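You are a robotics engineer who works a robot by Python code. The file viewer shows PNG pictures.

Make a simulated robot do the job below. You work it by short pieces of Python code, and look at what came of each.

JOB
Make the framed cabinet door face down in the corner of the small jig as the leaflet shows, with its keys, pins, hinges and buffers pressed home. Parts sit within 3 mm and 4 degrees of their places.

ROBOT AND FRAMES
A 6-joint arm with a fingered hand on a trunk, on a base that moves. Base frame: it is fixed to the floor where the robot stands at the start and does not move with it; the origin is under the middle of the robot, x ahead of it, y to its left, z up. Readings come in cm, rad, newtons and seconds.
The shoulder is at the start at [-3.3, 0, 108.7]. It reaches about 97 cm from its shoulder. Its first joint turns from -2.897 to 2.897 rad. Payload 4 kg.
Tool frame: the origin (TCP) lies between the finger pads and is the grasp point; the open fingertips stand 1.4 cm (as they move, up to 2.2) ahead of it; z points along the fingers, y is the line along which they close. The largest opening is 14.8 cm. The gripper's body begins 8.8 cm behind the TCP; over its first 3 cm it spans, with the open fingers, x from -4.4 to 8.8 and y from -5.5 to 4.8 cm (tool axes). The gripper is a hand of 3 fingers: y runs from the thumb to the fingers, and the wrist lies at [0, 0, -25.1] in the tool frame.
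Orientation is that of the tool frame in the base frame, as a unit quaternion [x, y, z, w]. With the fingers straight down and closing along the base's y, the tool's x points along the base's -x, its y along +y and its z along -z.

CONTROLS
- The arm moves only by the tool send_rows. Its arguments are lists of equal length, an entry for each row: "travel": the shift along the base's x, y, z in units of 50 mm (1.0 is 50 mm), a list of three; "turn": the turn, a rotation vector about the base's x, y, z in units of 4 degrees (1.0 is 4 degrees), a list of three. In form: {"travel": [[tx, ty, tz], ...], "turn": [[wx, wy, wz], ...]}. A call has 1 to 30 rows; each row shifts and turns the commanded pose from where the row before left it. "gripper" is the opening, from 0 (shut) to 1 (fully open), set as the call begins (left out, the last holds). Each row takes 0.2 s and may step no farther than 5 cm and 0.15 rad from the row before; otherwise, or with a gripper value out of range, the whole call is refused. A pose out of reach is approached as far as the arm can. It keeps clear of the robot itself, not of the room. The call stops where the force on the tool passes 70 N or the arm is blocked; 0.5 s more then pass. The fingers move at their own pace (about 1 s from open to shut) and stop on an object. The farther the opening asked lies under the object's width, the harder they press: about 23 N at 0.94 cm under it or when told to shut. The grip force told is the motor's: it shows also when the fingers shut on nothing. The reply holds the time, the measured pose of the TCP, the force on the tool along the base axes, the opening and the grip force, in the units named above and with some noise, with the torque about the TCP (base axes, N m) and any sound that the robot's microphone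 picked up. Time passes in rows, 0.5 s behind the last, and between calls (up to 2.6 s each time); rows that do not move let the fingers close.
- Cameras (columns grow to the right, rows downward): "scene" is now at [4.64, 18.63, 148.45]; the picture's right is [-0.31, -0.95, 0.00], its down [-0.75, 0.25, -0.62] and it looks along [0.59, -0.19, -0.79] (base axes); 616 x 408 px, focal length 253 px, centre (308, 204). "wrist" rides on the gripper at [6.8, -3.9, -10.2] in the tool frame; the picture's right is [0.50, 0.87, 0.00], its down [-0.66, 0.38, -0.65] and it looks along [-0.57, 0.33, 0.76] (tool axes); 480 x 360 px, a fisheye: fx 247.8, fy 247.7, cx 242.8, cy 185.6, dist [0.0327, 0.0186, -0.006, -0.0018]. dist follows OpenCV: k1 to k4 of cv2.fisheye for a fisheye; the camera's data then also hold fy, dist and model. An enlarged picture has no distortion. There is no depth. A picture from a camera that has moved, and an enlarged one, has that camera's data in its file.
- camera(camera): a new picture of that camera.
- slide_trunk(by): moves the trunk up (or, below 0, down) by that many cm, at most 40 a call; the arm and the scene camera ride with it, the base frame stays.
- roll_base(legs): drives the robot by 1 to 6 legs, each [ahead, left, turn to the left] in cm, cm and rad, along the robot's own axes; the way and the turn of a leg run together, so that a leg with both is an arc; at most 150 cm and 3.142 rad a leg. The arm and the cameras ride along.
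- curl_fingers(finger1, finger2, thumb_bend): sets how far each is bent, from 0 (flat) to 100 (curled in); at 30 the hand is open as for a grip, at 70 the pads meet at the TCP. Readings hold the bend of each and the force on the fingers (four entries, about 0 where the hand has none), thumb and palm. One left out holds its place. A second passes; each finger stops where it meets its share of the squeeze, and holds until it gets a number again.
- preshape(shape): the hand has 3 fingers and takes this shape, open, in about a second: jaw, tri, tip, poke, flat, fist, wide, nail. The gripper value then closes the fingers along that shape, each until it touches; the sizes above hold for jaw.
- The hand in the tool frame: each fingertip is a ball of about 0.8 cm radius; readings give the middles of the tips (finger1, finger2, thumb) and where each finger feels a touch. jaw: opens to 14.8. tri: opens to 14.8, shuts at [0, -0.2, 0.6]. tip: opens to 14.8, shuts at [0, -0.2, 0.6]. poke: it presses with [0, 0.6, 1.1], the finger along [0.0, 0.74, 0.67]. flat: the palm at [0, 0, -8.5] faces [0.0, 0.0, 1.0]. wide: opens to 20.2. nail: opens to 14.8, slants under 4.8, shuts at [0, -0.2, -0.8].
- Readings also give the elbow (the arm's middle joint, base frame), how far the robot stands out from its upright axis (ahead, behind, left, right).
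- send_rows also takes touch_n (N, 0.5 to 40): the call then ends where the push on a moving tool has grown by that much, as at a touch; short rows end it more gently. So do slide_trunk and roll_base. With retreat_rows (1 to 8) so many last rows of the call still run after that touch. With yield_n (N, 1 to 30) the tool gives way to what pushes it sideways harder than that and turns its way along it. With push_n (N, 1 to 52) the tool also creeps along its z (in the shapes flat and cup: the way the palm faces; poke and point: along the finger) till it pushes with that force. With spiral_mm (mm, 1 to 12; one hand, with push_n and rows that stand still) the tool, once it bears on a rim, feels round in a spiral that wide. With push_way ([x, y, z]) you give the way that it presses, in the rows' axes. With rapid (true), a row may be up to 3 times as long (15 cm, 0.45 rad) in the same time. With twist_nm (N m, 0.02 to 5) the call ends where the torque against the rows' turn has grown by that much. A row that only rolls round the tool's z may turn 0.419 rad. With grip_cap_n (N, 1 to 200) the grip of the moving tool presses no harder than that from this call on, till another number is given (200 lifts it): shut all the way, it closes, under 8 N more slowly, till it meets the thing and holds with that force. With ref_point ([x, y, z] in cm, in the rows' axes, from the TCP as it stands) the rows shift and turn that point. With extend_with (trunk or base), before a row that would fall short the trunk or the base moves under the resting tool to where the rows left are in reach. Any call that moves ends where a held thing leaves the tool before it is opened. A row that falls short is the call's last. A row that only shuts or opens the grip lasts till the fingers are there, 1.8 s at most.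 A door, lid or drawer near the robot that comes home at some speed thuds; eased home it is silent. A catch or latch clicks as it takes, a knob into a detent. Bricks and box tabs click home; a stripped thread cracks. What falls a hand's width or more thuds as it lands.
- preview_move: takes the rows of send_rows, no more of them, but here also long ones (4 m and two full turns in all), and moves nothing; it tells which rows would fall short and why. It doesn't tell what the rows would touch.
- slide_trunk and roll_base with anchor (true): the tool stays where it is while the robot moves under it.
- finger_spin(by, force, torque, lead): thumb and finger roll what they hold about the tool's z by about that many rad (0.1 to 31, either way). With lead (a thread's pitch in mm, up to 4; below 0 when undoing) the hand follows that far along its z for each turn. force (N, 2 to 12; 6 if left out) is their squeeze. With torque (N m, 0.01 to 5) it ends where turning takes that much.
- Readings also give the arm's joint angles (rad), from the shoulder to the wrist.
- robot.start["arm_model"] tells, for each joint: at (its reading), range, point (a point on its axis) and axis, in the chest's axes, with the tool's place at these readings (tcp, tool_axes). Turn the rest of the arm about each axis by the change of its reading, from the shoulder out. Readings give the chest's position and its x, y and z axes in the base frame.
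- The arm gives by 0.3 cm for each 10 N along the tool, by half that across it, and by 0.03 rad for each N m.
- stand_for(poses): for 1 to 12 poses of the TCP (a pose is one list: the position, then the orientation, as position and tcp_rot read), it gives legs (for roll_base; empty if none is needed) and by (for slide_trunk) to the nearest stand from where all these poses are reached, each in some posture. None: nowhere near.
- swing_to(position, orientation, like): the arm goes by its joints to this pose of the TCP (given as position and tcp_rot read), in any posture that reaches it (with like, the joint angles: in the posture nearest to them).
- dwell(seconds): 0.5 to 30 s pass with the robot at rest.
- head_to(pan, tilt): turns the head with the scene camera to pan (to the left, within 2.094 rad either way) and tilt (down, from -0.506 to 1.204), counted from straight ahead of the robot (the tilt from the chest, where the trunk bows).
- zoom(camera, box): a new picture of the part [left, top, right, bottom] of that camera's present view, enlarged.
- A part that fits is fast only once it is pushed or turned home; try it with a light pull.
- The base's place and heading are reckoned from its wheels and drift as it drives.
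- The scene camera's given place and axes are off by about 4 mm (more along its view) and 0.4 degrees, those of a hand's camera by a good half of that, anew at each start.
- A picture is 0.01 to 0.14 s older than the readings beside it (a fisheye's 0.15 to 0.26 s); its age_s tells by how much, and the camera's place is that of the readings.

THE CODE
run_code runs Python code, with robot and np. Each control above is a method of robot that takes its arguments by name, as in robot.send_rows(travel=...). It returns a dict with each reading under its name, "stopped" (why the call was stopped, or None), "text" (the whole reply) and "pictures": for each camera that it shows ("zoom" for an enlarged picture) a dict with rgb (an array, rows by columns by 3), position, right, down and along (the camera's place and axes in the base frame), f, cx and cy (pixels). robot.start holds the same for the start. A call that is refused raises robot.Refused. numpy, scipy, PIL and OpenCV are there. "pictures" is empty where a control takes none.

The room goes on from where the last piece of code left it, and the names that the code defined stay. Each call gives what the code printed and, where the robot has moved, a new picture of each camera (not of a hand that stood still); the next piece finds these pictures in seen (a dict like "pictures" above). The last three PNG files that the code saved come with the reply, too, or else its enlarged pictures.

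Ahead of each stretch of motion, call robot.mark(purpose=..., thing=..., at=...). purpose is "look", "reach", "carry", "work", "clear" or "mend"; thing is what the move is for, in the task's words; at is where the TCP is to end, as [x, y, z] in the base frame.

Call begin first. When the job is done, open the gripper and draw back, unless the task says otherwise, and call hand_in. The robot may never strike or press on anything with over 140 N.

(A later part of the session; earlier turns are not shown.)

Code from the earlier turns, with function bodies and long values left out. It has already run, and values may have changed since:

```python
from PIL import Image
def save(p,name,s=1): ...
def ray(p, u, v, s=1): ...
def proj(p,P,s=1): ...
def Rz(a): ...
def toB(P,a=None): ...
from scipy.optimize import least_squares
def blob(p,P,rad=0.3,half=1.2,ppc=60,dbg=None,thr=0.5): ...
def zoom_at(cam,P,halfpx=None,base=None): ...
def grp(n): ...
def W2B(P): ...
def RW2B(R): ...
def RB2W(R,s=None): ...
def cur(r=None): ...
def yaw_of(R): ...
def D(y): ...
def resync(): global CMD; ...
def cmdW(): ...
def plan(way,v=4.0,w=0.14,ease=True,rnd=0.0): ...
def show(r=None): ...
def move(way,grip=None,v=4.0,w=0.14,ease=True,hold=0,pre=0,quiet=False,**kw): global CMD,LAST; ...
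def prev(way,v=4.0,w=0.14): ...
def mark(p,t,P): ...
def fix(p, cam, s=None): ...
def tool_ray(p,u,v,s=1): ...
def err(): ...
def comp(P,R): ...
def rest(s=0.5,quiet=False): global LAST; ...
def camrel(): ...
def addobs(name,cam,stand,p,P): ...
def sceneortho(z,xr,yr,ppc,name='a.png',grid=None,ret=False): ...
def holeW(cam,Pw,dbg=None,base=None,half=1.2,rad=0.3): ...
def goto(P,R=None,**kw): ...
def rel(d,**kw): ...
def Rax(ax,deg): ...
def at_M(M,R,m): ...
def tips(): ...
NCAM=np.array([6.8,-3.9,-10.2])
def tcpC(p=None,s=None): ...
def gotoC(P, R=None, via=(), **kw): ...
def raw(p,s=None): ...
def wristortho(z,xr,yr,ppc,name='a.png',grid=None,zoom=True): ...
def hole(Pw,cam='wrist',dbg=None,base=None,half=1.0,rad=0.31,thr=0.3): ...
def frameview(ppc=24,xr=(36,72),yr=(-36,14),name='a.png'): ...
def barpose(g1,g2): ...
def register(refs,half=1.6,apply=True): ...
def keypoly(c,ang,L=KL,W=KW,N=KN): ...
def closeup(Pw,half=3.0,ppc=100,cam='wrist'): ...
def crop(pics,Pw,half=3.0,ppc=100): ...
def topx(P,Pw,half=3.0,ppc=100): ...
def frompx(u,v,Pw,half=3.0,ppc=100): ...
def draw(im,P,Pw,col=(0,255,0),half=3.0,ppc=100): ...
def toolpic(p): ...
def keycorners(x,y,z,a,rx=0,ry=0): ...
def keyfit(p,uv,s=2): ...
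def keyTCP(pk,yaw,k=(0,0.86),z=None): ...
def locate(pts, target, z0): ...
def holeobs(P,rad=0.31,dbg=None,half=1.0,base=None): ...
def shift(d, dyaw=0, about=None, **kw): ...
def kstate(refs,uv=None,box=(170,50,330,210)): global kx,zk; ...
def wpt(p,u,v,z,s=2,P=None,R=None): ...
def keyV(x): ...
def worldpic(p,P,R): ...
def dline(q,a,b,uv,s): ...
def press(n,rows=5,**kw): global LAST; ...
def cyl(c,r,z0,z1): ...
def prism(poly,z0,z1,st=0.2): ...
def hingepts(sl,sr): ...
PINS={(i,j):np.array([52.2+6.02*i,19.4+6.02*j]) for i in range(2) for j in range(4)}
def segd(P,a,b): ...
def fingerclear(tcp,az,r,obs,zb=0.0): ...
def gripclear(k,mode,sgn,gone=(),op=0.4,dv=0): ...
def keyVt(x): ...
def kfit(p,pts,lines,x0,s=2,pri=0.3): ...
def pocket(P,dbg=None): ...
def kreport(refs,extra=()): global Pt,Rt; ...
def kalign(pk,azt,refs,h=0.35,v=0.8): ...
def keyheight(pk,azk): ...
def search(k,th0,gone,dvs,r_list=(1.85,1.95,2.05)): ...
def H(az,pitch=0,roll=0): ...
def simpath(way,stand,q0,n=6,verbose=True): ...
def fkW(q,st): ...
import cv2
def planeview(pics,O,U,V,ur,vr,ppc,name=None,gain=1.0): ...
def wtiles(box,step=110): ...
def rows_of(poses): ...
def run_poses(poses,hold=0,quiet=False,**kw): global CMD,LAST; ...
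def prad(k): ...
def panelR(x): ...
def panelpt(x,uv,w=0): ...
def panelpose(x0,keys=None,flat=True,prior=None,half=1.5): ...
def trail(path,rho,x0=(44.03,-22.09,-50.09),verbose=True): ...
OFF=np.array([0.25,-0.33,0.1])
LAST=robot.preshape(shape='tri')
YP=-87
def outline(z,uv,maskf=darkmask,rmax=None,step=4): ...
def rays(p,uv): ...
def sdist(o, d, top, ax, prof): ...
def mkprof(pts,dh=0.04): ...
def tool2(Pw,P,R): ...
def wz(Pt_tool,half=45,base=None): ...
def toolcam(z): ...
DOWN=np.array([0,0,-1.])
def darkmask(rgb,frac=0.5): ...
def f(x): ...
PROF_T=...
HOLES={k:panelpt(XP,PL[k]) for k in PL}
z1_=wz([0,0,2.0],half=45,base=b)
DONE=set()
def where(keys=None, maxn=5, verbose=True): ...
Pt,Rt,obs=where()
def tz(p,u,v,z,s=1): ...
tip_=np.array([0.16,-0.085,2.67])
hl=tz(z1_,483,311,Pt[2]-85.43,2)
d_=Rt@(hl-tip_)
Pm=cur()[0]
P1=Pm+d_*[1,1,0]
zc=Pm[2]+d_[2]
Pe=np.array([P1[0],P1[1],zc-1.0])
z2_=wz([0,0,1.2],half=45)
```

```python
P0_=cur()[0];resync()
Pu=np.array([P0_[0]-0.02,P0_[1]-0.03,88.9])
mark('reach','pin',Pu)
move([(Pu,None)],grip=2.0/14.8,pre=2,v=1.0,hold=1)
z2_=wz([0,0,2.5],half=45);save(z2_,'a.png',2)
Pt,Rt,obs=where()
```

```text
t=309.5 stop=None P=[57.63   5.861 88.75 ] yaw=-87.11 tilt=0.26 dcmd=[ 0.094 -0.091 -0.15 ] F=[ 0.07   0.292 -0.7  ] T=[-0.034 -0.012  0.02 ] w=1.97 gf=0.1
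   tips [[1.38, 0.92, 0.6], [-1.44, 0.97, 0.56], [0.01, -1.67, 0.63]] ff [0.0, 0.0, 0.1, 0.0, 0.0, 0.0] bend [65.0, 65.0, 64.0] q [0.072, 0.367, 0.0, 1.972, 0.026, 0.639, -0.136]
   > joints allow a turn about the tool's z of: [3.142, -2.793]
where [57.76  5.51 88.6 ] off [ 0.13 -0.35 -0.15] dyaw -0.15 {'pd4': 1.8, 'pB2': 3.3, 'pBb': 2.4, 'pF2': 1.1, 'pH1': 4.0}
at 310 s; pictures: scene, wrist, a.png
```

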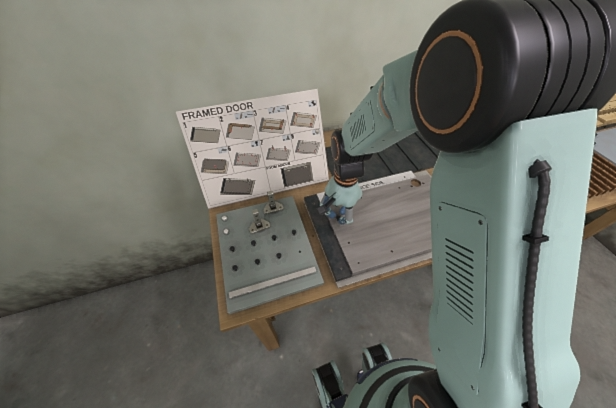

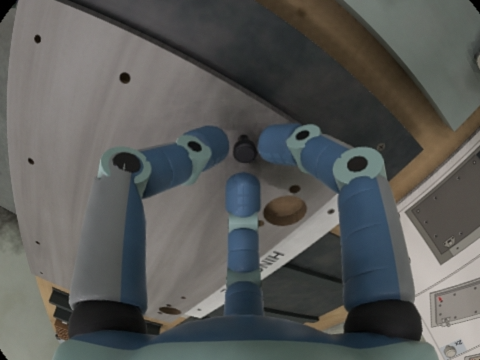

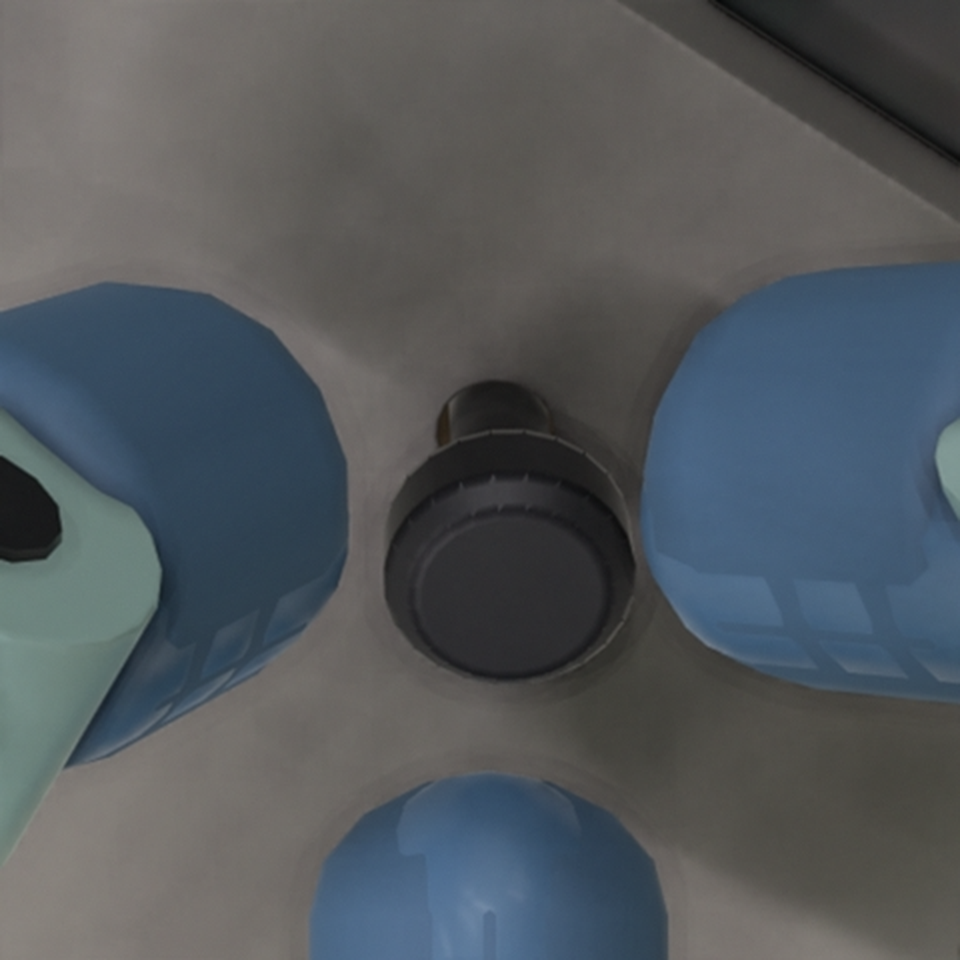

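```python
print(tz(z2_,512,595,1.5,2))
mark('work','pin',cur()[0]-[0,0,1.3])
move([(cmdW()[0]+[0,0,0.25],None)],grip=0.0,grip_cap_n=12,hold=3,quiet=False)
press(25,rows=8)
z2_=wz([0,0,1.5],half=45);save(z2_,'a.png',2)
Pt,Rt,obs=where()
```

```text
[0.084 0.159 1.5  ]
t=310.8 stop=None P=[57.496  5.863 89.   ] yaw=-87.11 tilt=0.26 dcmd=[-0.04  -0.089 -0.15 ] F=[ 0.077 -0.533 -0.7  ] T=[-0.014 -0.017 -0.04 ] w=0.0 gf=11.8
   tips [[0.67, 0.4, 0.68], [-0.57, 0.46, 0.71], [0.01, -0.73, 0.61]] ff [0.0, 0.0, 0.1, 0.1, 0.1, 0.1] bend [70.0, 70.0, 70.0] q [0.073, 0.361, 0.0, 1.97, 0.026, 0.646, -0.138]
   > mean force: [0.18, -0.19, 0.16]
   > joints allow a turn about the tool's z of: [3.142, -2.793]
t=312.5 stop=None P=[57.623  5.832 87.63 ] yaw=-87.11 tilt=0.62 dcmd=[ 0.087 -0.12  -1.52 ] F=[ 0.583 -0.14  22.1  ] T=[-0.031 -0.044 -0.02 ] w=0.0 gf=11.3
   tips [[0.67, 0.21, 0.62], [-0.58, 0.15, 0.62], [0.01, -0.73, 0.61]] ff [0.0, 0.1, 0.1, 0.1, 0.0, 0.1] bend [71.0, 71.0, 70.0] q [0.073, 0.391, 0.0, 1.976, 0.028, 0.606, -0.14]
   > mean force: [-0.24, -0.37, 12.52]
   > joints allow a turn about the tool's z of: [3.142, -2.793]
   > heard: snap
where [57.81  5.45 87.61] off [ 0.19 -0.38 -0.02] dyaw -0.09 {'pB2': 2.9, 'pBb': 1.9, 'pF2': 0.1, 'pH1': 1.0, 'pF1': 0.6}
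at 313 s; pictures: scene, wrist, a.png
```

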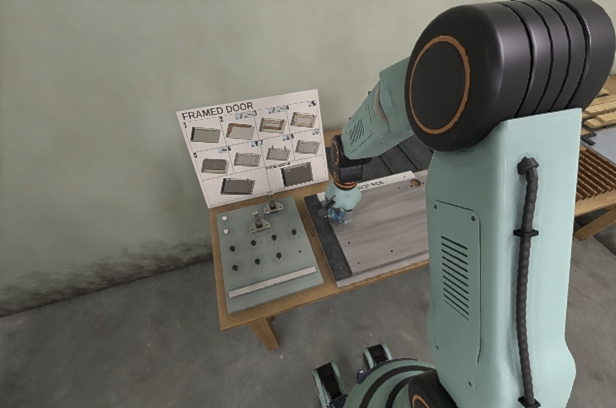

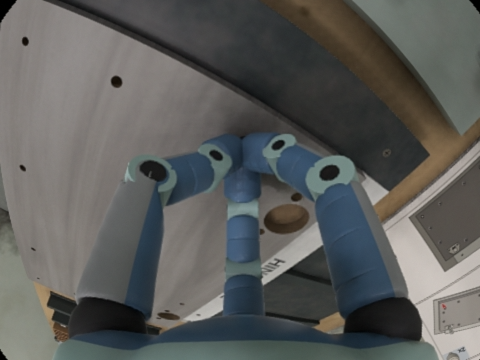

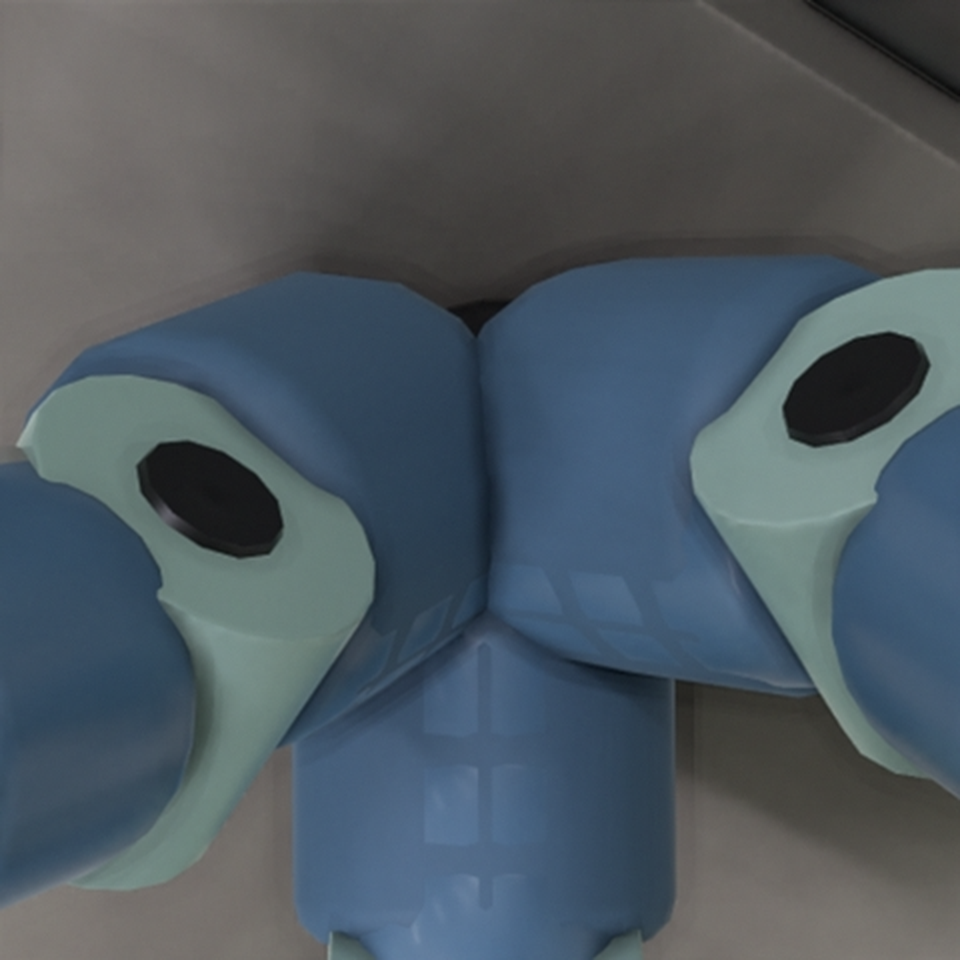

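```python
DONE.add('pB1')
OFF=np.array([0.25,-0.35,-0.08]);O2=OFF*[1,1,0]
AX=np.array([0.15,0.04,0])          # where the centre of a held head shows in the camera's tool frame
CU=np.array([0.867,-0.497,0]);CT_=np.array([0.497,0.867,0])
def see_pin(k,prof=None,ztop=85.22,xy=None,maskf=None,dbg=None):
    prof=PROF_T if prof is None else prof;xy=PINS[k] if xy is None else xy
    b=robot.camera(camera='wrist')['pictures']['wrist'];Pq=cur()[0]+OFF;Rq=tcpC(b)[1]
    pt=tool2([*xy,ztop-0.3],Pq,Rq);z_=wz(pt,half=32,base=b)
    uv=outline(z_,proj(toolpic(z_),pt)[0],maskf=maskf or darkmask);o,d=rays(worldpic(z_,Pq,Rq),uv)
    s=least_squares(lambda x:np.r_[sdist(o,d,x,DOWN,prof),0.35*(x[2]-ztop)],[*xy,ztop],loss='soft_l1',f_scale=0.01,x_scale=0.1)
    if dbg is not None:
        im=z_['rgb'].copy()
        for u,v in uv.astype(int): cv2.circle(im,(u,v),1,(0,255,0),-1)
        dbg.append(im)
    print('pin',k,np.round(s.x,2),'res %.3f'%np.abs(s.fun).mean(),len(uv))
    assert np.abs(s.fun).mean()<0.03 and np.linalg.norm(s.x[:2]-xy)<0.7 and abs(s.x[2]-ztop)<0.3
    return s.x,Pq,Rq
def fetch_pin(k,dbg=None):
    resync();P0=cmdW()[0];Ph=np.array([*PINS[k],87.9])-O2
    u=(Ph-P0)*[1,1,0];u/=np.linalg.norm(u)
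    mark('reach','pin',Ph-[0,0,2.45])
    move([(np.array([*(P0+0.5*u)[:2],89.0]),None),(np.array([*(P0+4*u)[:2],90.0]),D(YP)),(Ph-4*u+[0,0,1.8],D(YP)),(Ph,D(YP))],grip=2.7/14.8,v=4.6,hold=2,quiet=True)
    assert not LAST['stopped']
    top,Pq,Rq=see_pin(k,dbg=dbg)
    tgt=top+[0,0,0.2]-Rq@(AX*0.6);Pg=cur()[0]+(tgt-Pq)
    move([(Pg+[0,0,0.8],None),(Pg,None)],v=1.2,hold=1,quiet=True)
    move([],grip=0.0,grip_cap_n=12,hold=4,quiet=True)
    zh=cur()[0][2]-Pg[2]+0.2
    print('  grasp',np.round(cur()[0],2),'w',LAST['grip_width'],'ff',LAST['finger forces'],'head z %.2f'%zh)
    assert 0.7<LAST['grip_width']<1.35
    return zh
def carry_pin(h):
    P0=cmdW()[0];Ph=np.array([*HOLES[h][:2],89.6])-O2
    u=(Ph-P0)*[1,1,0];u/=np.linalg.norm(u)
    mark('carry','pin',Ph-[0,0,2.3])
    move([(P0+[0,0,2.0],None)],v=1.5,quiet=True) if False else None
    tr=[(P0+[0,0,0.8],D(YP)),(P0+[0,0,2.2],D(YP)),(P0+0.8*u+[0,0,3.8],D(YP))]
    A=P0+3.5*u+[0,0,4.6];B_=Ph-3.0*u+[0,0,0.5];n=int(np.ceil(np.linalg.norm(B_-A)/4.6))
    tr+=[(A+(B_-A)*i/n,D(YP)) for i in range(n+1)]+[(Ph-0.7*u+[0,0,0.2],D(YP)),(Ph,D(YP))]
    run_poses(tr,hold=2,quiet=True)
    assert not LAST['stopped'] and 0.7<LAST['grip_width']<1.35,LAST['text']
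def shank(zh,L=2.55,dbg=None):
    z_=wz([0,0,2.0],half=40);p=toolpic(z_);ppc=100
    ts=np.arange(-0.6,0.6,1/ppc)+AX@CT_;zs=np.arange(1.4,4.6,1/ppc)
    G_=(AX@CU)*CU+ts[None,:,None]*CT_+zs[:,None,None]*np.array([0,0,1.])
    uv=proj(p,G_.reshape(-1,3)).reshape(len(zs),len(ts),2).astype(np.float32)
    im=cv2.remap(z_['rgb'],uv[...,0],uv[...,1],cv2.INTER_CUBIC);g=cv2.GaussianBlur(im.astype(np.float32),(0,0),1.5)
    v=g.mean(2);neutral=(np.abs(g[...,0]-g[...,2])<0.2*v+2);bg=np.median(v[(zs>3.3)][:,[0,1,2,-3,-2,-1]])
    m=((v<0.62*bg)&neutral).astype(np.uint8);n,lab=cv2.connectedComponents(m)
    i0=int((2.0-1.4)*ppc);row=lab[i0,30:-30];l=np.bincount(row[row>0]).argmax();m=lab==l
    ie=np.where(m.any(1))[0].max();ze=zs[ie]
    rows=range(max(ie-75,0),ie-25);tc=np.median([ts[m[i]].mean() for i in rows]);wd=np.median([m[i].sum() for i in rows])/ppc
    E=(AX@CU)*CU+tc*CT_+[0,0,ze];zt=zh+L;o=NCAM;E=o+(E-o)*(zt-o[2])/(ze-o[2])
    tip=E-0.22*CU
    if dbg is not None:
        im=im.copy();im[ie,:]=(0,255,0);im[:,int((tc-ts[0])*ppc)]=(0,255,0);dbg.append(cv2.resize(im,None,fx=1.5,fy=1.5));dbg.append(z_['rgb'])
    print('  shank tip',np.round(tip,2),'edge z %.2f width %.2f'%(ze,wd))
    assert 0.25<wd<0.62 and np.linalg.norm(tip[:2]-AX[:2])<0.45
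    return tip
dbg=[]
zh=fetch_pin((1,0),dbg)
carry_pin('pH2')
tip_=shank(zh,dbg=dbg)
Pt,Rt,obs=where()
Image.fromarray(np.hstack(dbg)).save('a.png')
```

```text
pin (1, 0) [58.2  19.45 85.28] res 0.007 141
  grasp [57.77 19.65 85.03] w 1.2 ff [6.0, 4.5, 0.0, 0.0, 7.7, 0.1] head z -0.33
Traceback (most recent call last):
  File "code163", line 64, in <module>
    tip_=shank(zh,dbg=dbg)
  File "code163", line 51, in shank
    i0=int((2.0-1.4)*ppc);row=lab[i0,30:-30];l=np.bincount(row[row>0]).argmax();m=lab==l
                                               ~~~~~~~~~~~~~~~~~~~~~~~~~~~~~~^^
ValueError: attempt to get argmax of an empty sequence
at 319 s; pictures: scene, wrist, 1761_zoom.png, 1766_zoom.png
```

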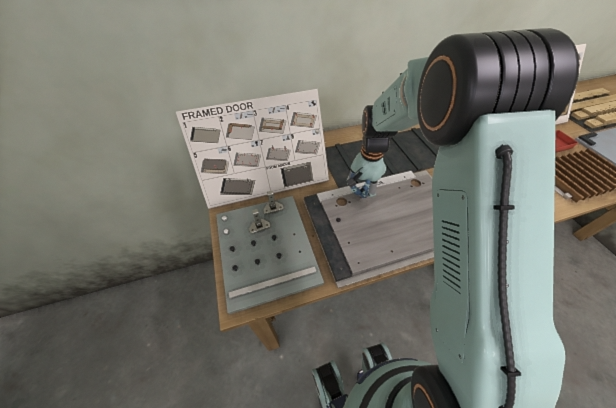

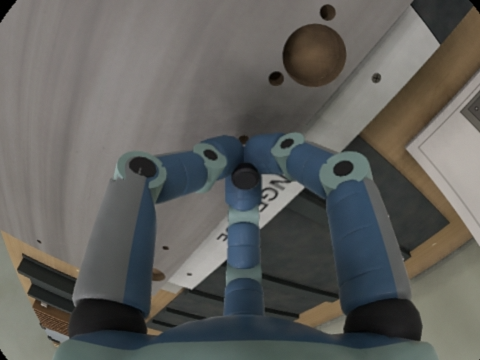

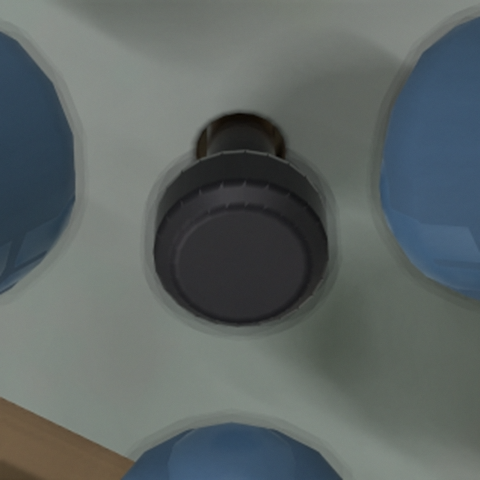

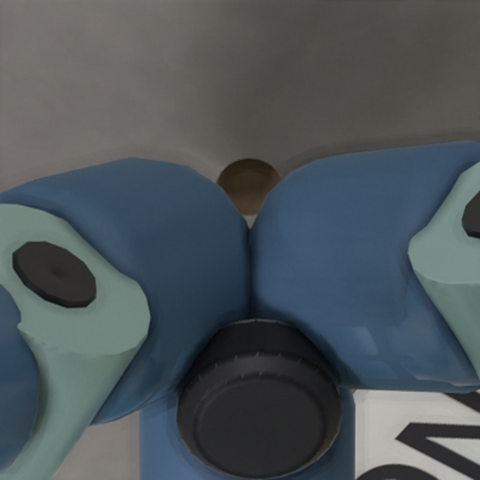

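```python
show()
z1_=wz([0,0,0.6],half=45);save(z1_,'a.png',2)
save(zoom_at('scene',W2B(cur()[0]-[0,0,1.5]),halfpx=24),'b.png',2)
Pt,Rt,obs=where()
```

```text
t=319.0 stop=None P=[63.656 -4.229 88.64 ] yaw=-87.11 tilt=0.41 dcmd=[ 0.041  0.068 -0.96 ] F=[ 0.034 -1.14   0.   ] T=[ 0.002  0.01  -0.01 ] w=1.07 gf=12.1
   tips [[0.65, 0.41, 0.35], [-0.62, 0.36, 0.37], [-0.07, -0.82, 0.36]] ff [8.2, 8.3, 0.1, 0.1, 6.4, 0.0] bend [71.0, 71.0, 68.0] q [0.257, 0.525, 0.0, 1.674, 0.054, 0.792, -0.335]
   > mean force: [-0.35, -0.58, 0.41]
   > touch: [[0.28, 0.12, 0.29], [-0.3, 0.2, 0.31], [0.02, -0.33, 0.21]]
   > joints allow a turn about the tool's z of: [3.316, -2.618]
where [63.84 -4.71 88.58] off [ 0.18 -0.48 -0.06] dyaw -0.12 {'pd3': 1.0, 'pd4': 0.5, 'pH1': 0.6}
at 319 s; pictures: a.png, b.png
```

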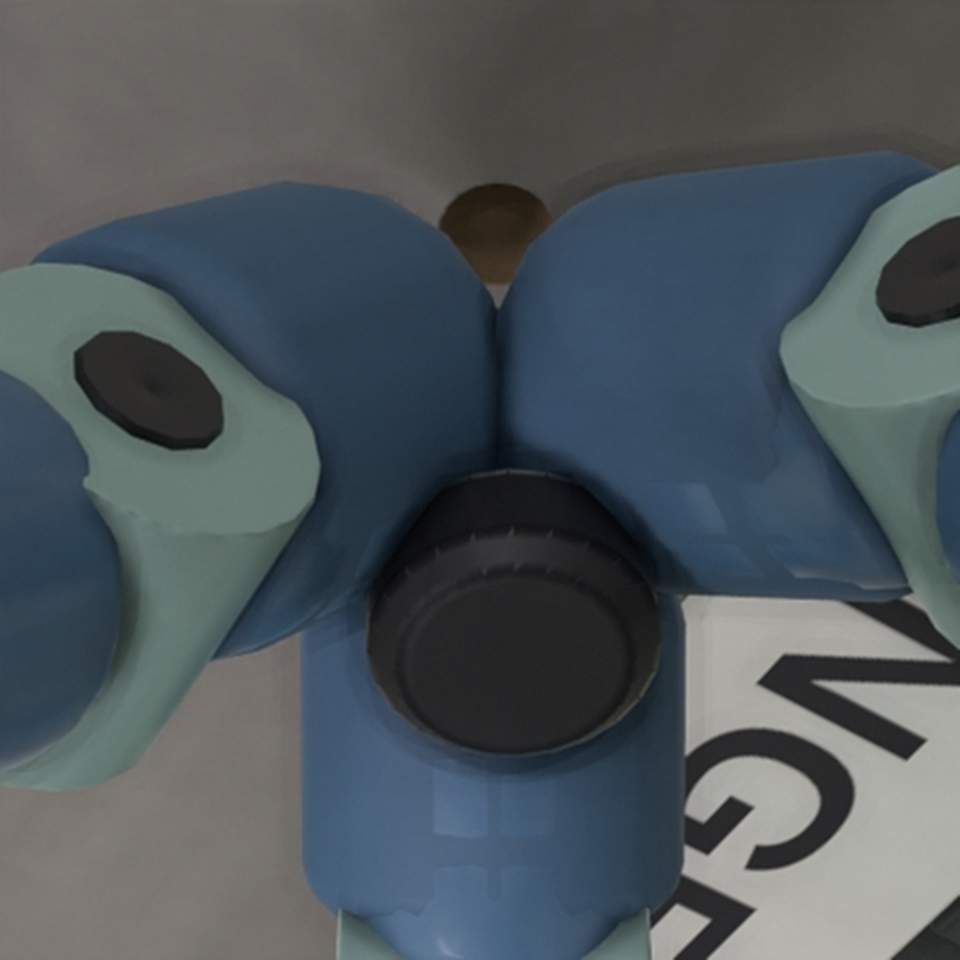

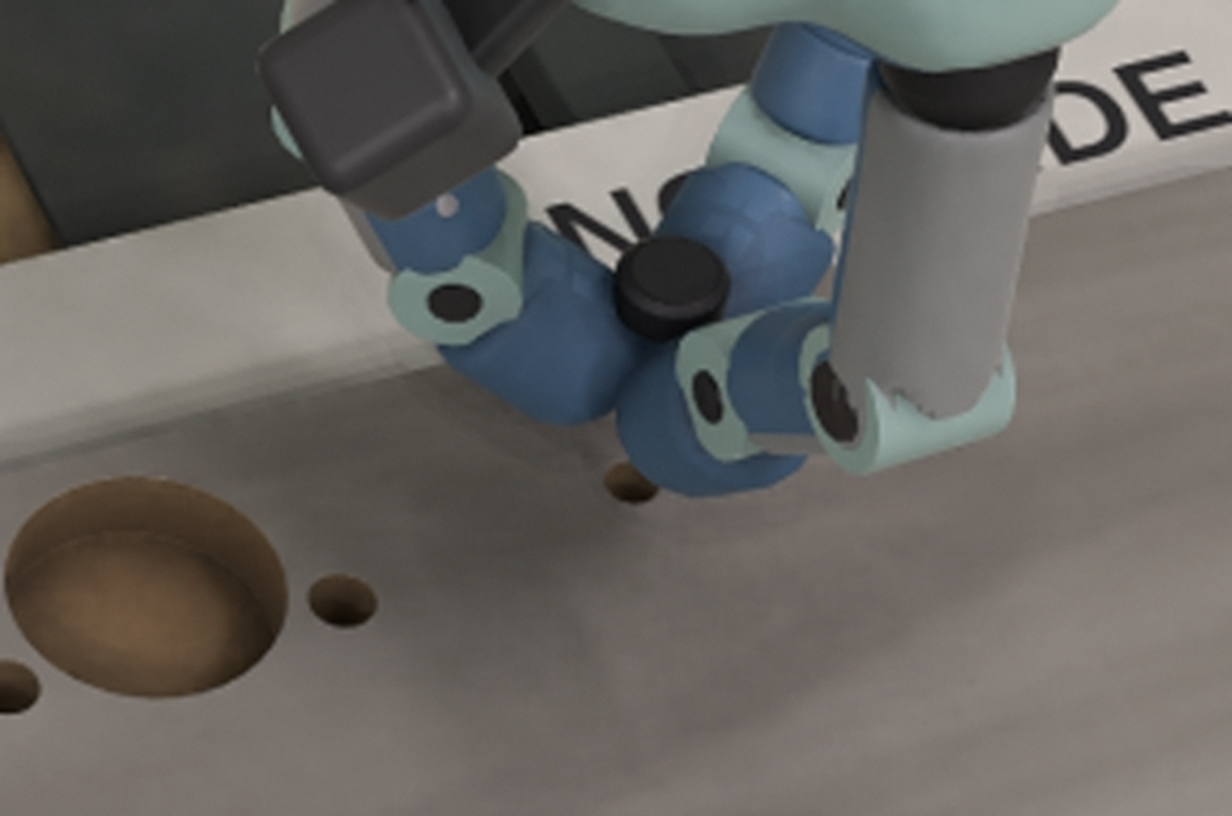

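```python
for zz in (-0.8,-0.7,-0.6,-0.5,-0.4): print('head',tz(z1_,515,661,zz,2),'width',np.linalg.norm(tz(z1_,367,645,zz+0.15,2)-tz(z1_,662,645,zz+0.15,2)))
hl=tool2(HOLES['pH2'],Pt,Rt);print('hole',hl,tz(z1_,495,234,Pt[2]-85.43,2))
print(tz(z1_,497,380,0.36,2)@CT_)
```

```text
head [ 0.089  0.145 -0.8  ] width 1.4239840695098347
head [ 0.017  0.188 -0.7  ] width 1.4388948974628173
head [-0.054  0.231 -0.6  ] width 1.4538057254158003
head [-0.125  0.274 -0.5  ] width 1.4687165533687825
head [-0.197  0.317 -0.4  ] width 1.4836273813217646
hole [0.064 0.062 3.151] [0.054 0.069 3.152]
0.08262186160801212
at 319 s; pictures: none, as the robot has not moved
```

```python
resync();d_=Rt@(np.array([0.055,0.069,0])-[0.13,-0.02,0]);P1=cur()[0]+d_*[1,1,0]
mark('carry','pin',[P1[0],P1[1],86.7])
move([(np.array([P1[0],P1[1],87.5]),None),(np.array([P1[0],P1[1],86.55]),None)],v=0.25,ease=False,touch_n=5,hold=1)
z2_=wz([0,0,0.6],half=45);save(z2_,'a.png',2)
Pt,Rt,obs=where();print(tool2(HOLES['pH2'],Pt,Rt))
```

```text
t=321.7 stop=stopped in row 10: the force on the tool changed by as much as was asked; the commanded pose now lies on the row's line, as far along as the tool got P=[63.654 -4.362 86.74 ] yaw=-87.11 tilt=0.41 dcmd=[-0.094 -0.063  0.19 ] F=[ 0.365 -0.191  1.   ] T=[-0.01   0.002  0.01 ] w=1.07 gf=11.7
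   tips [[0.7, 0.46, 0.29], [-0.62, 0.36, 0.37], [-0.07, -0.82, 0.36]] ff [8.4, 8.8, 0.1, 0.0, 7.7, 0.0] bend [71.0, 71.0, 68.0] q [0.257, 0.559, 0.0, 1.677, 0.054, 0.757, -0.337]
   > touch: [[0.31, 0.25, 0.33], [-0.34, 0.2, 0.35], [0.04, -0.25, 0.47]]
   > joints allow a turn about the tool's z of: [3.316, -2.618]
   > stopped in row 10: the force on the tool changed by as much as was asked; the commanded pose now lies on the row's line, as far along as the tool got
where [63.86 -4.8  86.77] off [ 0.21 -0.44  0.03] dyaw -0.00 {'pd3': 0.4, 'pd4': 0.2, 'pH1': 0.5}
[0.155 0.023 1.338]
at 322 s; pictures: scene, wrist, a.png
```

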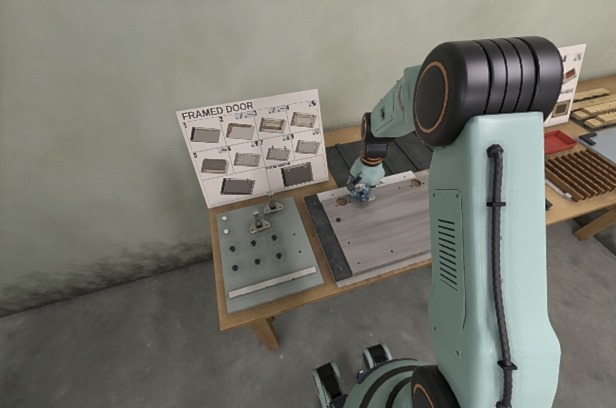

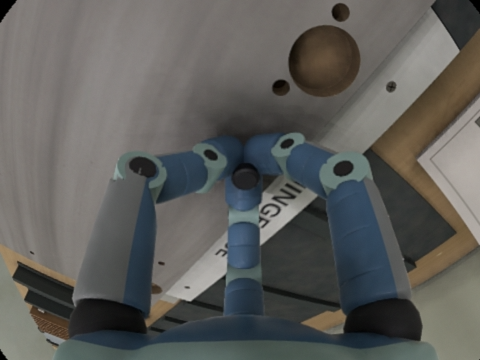

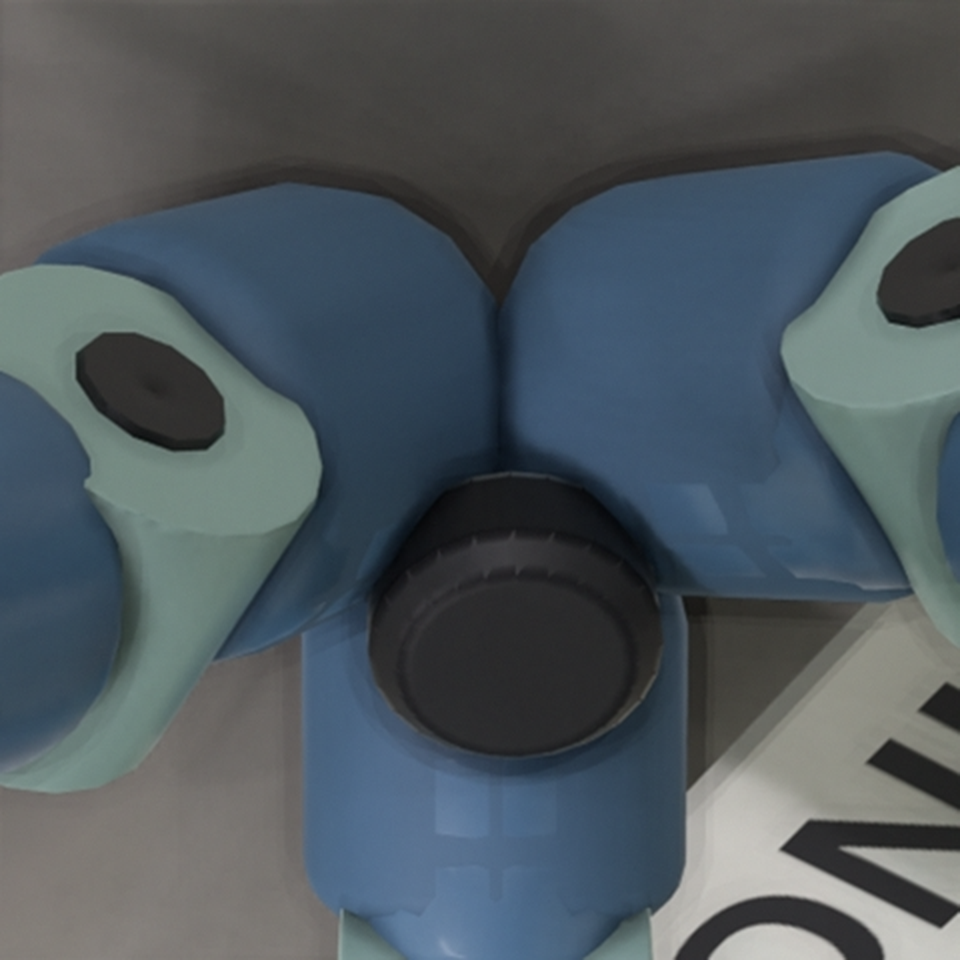

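```python
resync();mark('carry','pin',cmdW()[0]+[0,0,0.3])
move([(cmdW()[0]+[0,0,0.3],None)],grip=1.5/14.8,v=0.15,ease=False,hold=3)
z2_=wz([0,0,0.6],half=45);save(z2_,'a.png',2)
Pt,Rt,obs=where();print(tool2(HOLES['pH2'],Pt,Rt))
```

```text
t=322.8 stop=None P=[63.674 -4.326 87.01 ] yaw=-87.11 tilt=0.41 dcmd=[ 0.019  0.037 -0.03 ] F=[ 0.735 -0.794  0.1  ] T=[ 0.029 -0.007 -0.03 ] w=1.52 gf=0.1
   tips [[0.9, 0.55, 0.27], [-0.94, 0.58, 0.25], [-0.02, -1.04, 0.26]] ff [0.2, 0.3, 0.0, 0.0, 0.1, 0.0] bend [69.0, 70.0, 67.0] q [0.257, 0.553, 0.0, 1.677, 0.054, 0.761, -0.337]
   > mean force: [0.13, 0.45, 0.26]
   > joints allow a turn about the tool's z of: [3.316, -2.618]
where [63.85 -4.79 87.03] off [ 0.17 -0.47  0.02] dyaw -0.17 {'pd3': 0.6, 'pd4': 0.3, 'pH1': 0.3}
[0.149 0.037 1.6  ]
at 323 s; pictures: scene, wrist, a.png
```

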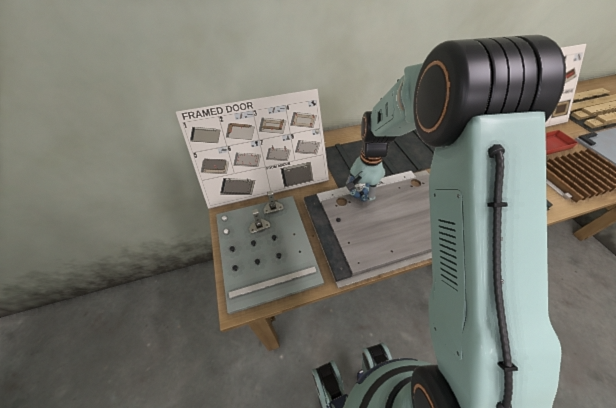

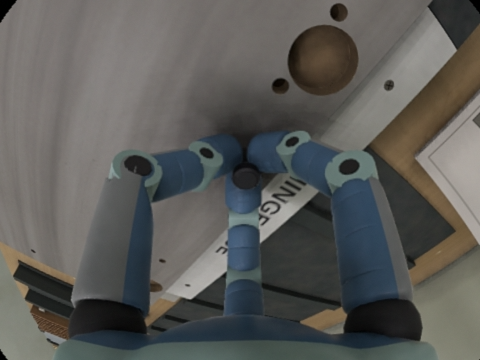

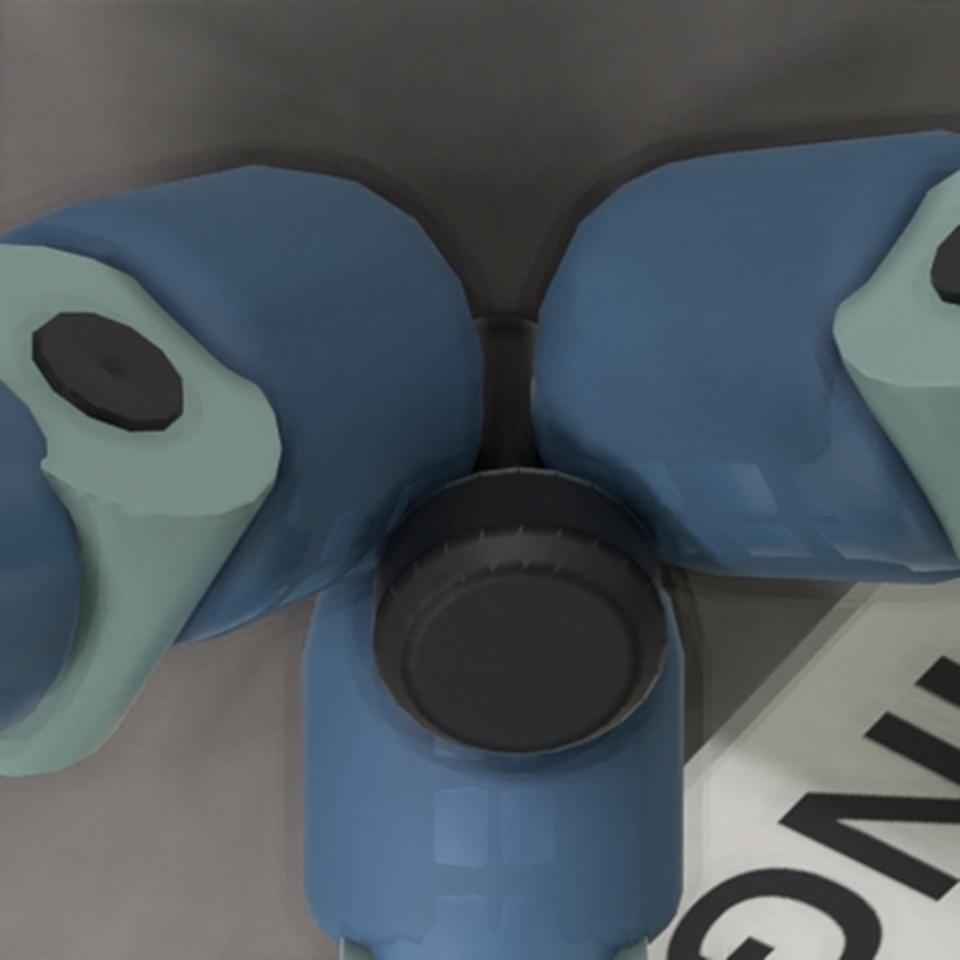

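```python
resync()
rel([0,0,-0.38],v=0.2,ease=False,hold=1,quiet=True)
z2_=wz([0,0,0.6],half=45);save(z2_,'a.png',2)
move([],grip=2.0/14.8,hold=3)
z3_=wz([0,0,0.6],half=45);save(z3_,'b.png',2)
Pt,Rt,obs=where();print(tool2(HOLES['pH2'],Pt,Rt))
```

```text
t=324.5 stop=None P=[63.701 -4.384 86.72 ] yaw=-87.11 tilt=0.41 dcmd=[ 0.027 -0.058  0.09 ] F=[-0.268  0.167  1.3  ] T=[ 0.024  0.015 -0.01 ] w=2.09 gf=0.1
   tips [[1.08, 0.76, 0.29], [-1.08, 0.6, 0.31], [-0.01, -1.14, 0.28]] ff [0.1, 0.0, 0.1, 0.0, 1.8, 0.0] bend [68.0, 69.0, 65.0] q [0.257, 0.559, 0.0, 1.677, 0.054, 0.756, -0.337]
   > mean force: [0.38, -0.24, 1.63]
   > touch: [-, -, [-0.04, -1.26, 1.19]]
   > joints allow a turn about the tool's z of: [3.316, -2.618]
where [63.86 -4.81 86.73] off [ 0.16 -0.42  0.01] dyaw -0.01 {'pd3': 0.6, 'pd4': 0.3, 'pH1': 0.5}
[0.158 0.019 1.295]
at 325 s; pictures: scene, wrist, a.png, b.png
```

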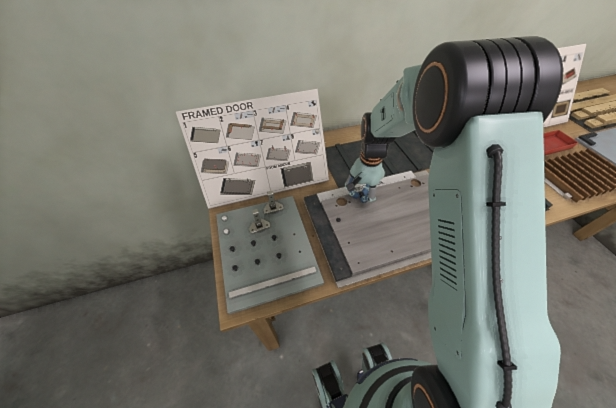

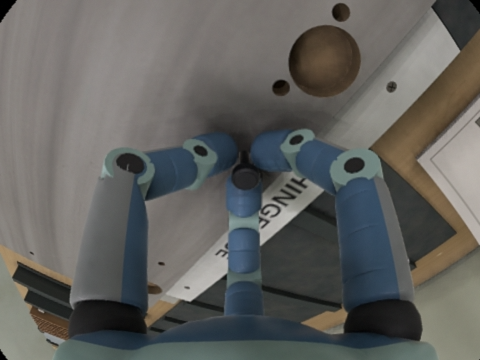

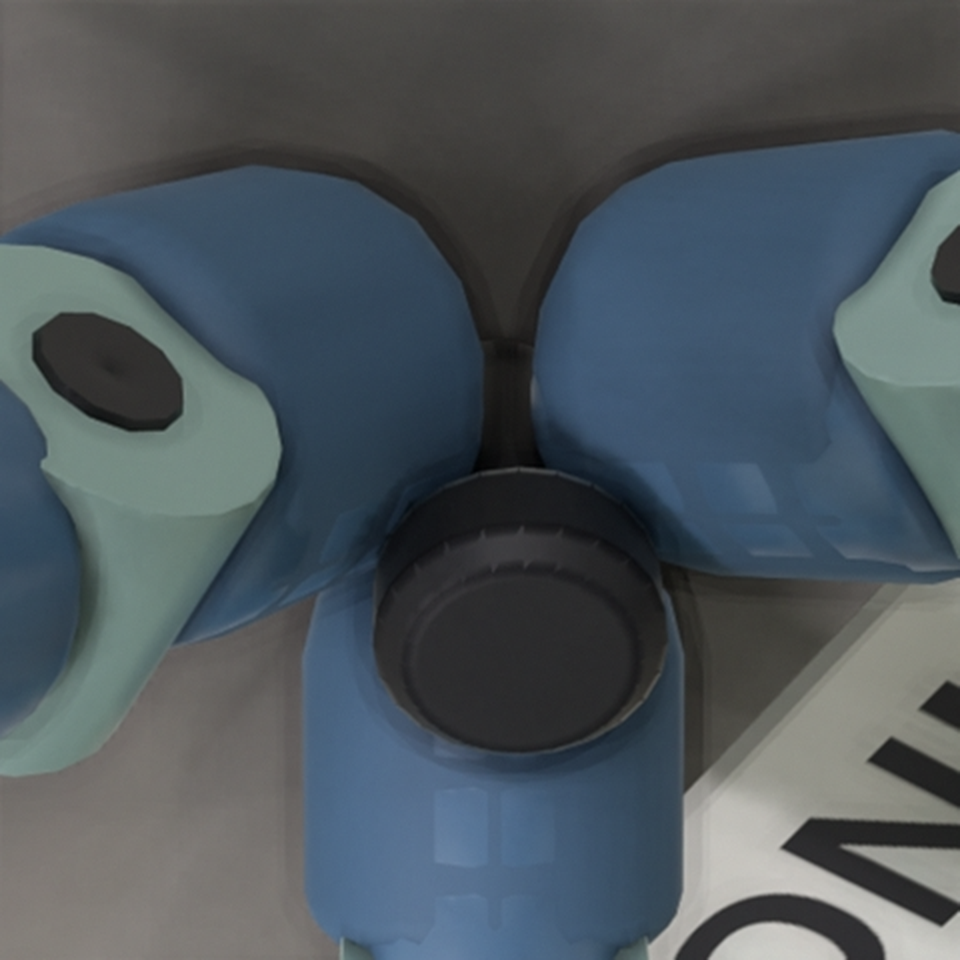

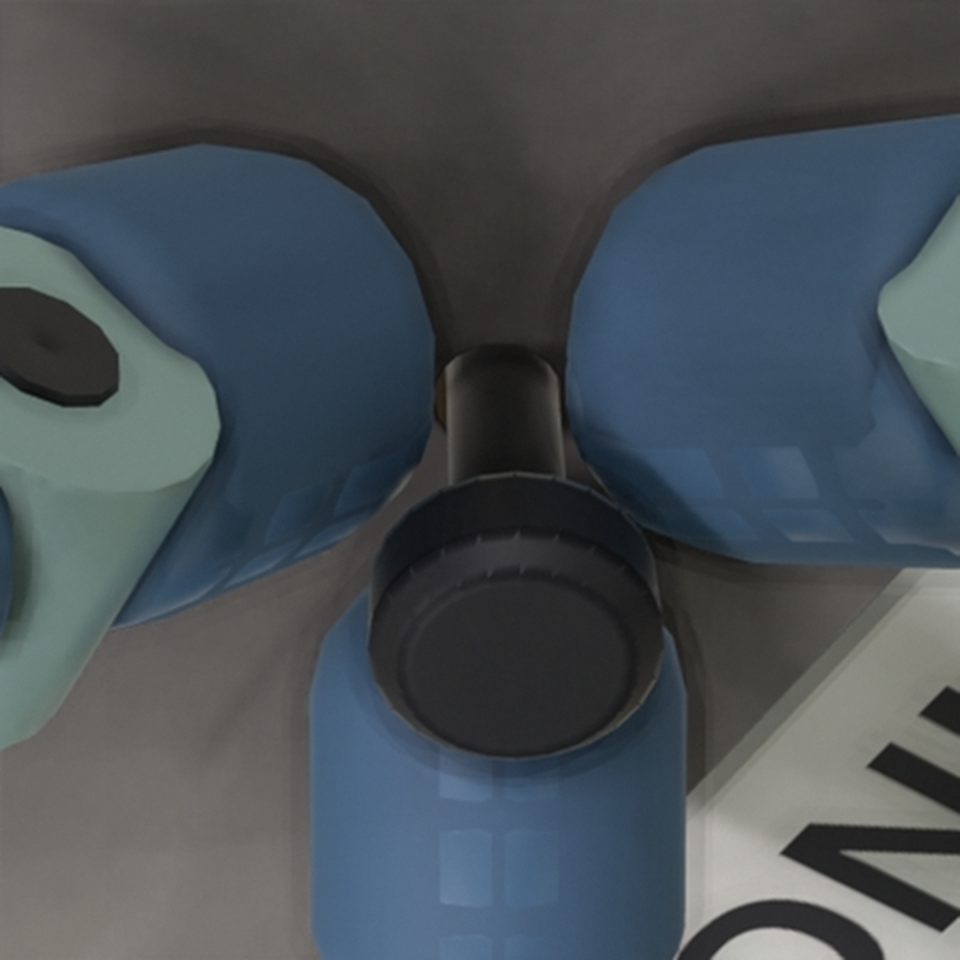

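```python
resync();P0_=cmdW()[0]
mark('mend','pin',[P0_[0],P0_[1],87.2])
move([(P0_+[0,0,0.3],None)],grip=3.3/14.8,v=0.15,ease=False,hold=3)
assert np.hypot(*np.array(LAST['fingertips'])[:,:2].T).min()>1.65
move([(np.array([P0_[0],P0_[1],87.92]),None)],v=0.6,ease=False,hold=2)
z3_=wz([0,0,0.6],half=45);save(z3_,'b.png',2)
```

```text
t=325.7 stop=None P=[63.565 -4.434 86.87 ] yaw=-87.11 tilt=0.41 dcmd=[-0.135 -0.05  -0.15 ] F=[-0.097  0.023  0.5  ] T=[ 0.029 -0.007 -0.03 ] w=3.08 gf=0.0
   tips [[1.05, 0.7, 0.04], [-0.97, 0.6, 0.02], [0.03, -1.94, 0.27]] ff [0.0, 0.0, 0.1, 0.1, 0.0, 0.0] bend [70.0, 70.0, 62.0] q [0.257, 0.557, 0.0, 1.676, 0.054, 0.761, -0.337]
   > mean force: [0.23, -0.25, 1.46]
   > joints allow a turn about the tool's z of: [3.316, -2.618]
Traceback (most recent call last):
  File "code169", line 5, in <module>
    assert np.hypot(*np.array(LAST['fingertips'])[:,:2].T).min()>1.65
           ^^^^^^^^^^^^^^^^^^^^^^^^^^^^^^^^^^^^^^^^^^^^^^^^^^^^^^^^^^
AssertionError
at 326 s; pictures: scene, wrist
```

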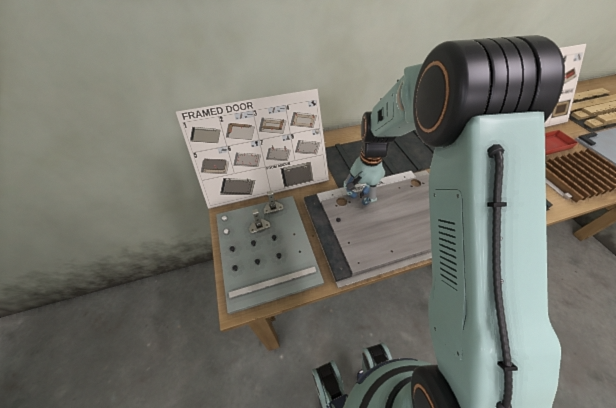

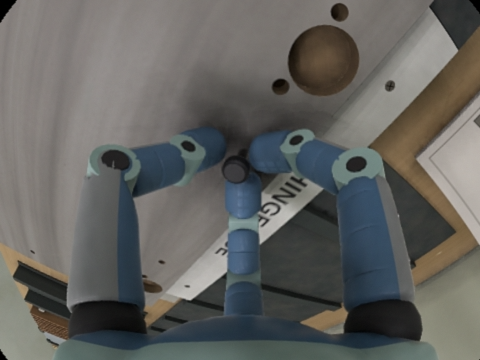

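```python
z3_=wz([0,0,0.6],half=45);save(z3_,'b.png',2)
save(zoom_at('scene',W2B(cur()[0]-[0,0,0.5]),halfpx=24),'a.png',2)
print(LAST['text'])
```

```text
time_s: 325.7
position: [63.68, 9.58, 86.87]
tcp_rot: [0.599, 0.801, -0.003, -0.002]
force: [-0.1, 0.0, 0.5]
mean force: [0.23, -0.25, 1.46]
ft_torque: [0.03, 0.0, -0.03]
grip_width: 3.08
gripper_force: 0.0
shape: tri
bend: [70.0, 70.0, 62.0]
finger forces: [0.0, 0.0, 0.1, 0.1, 0.0, 0.0]
fingertips: [[1.05, 0.7, 0.04], [-0.97, 0.6, 0.02], [0.03, -1.94, 0.27]]
joint angles: [0.257, 0.557, 0.0, 1.676, 0.054, 0.761, -0.337]
elbow: [37.2, 10.82, 134.47]
joints allow a turn about the tool's z of: [3.316, -2.618]
trunk travel left (down, up): [-24.0, 7.7]
robot x, y, heading: [13.3, 10.71, 0.243]
stands out: [54.4, 29.7, 35.2, 26.0]
chest position: [7.34, 9.61, 109.22]
chest axes: [[0.958, 0.2373, -0.1609], [-0.2404, 0.9707, 0.0], [0.1562, 0.0387, 0.987]]
head pan, tilt: [-0.318, 0.906]
at 326 s; pictures: b.png, a.png
```

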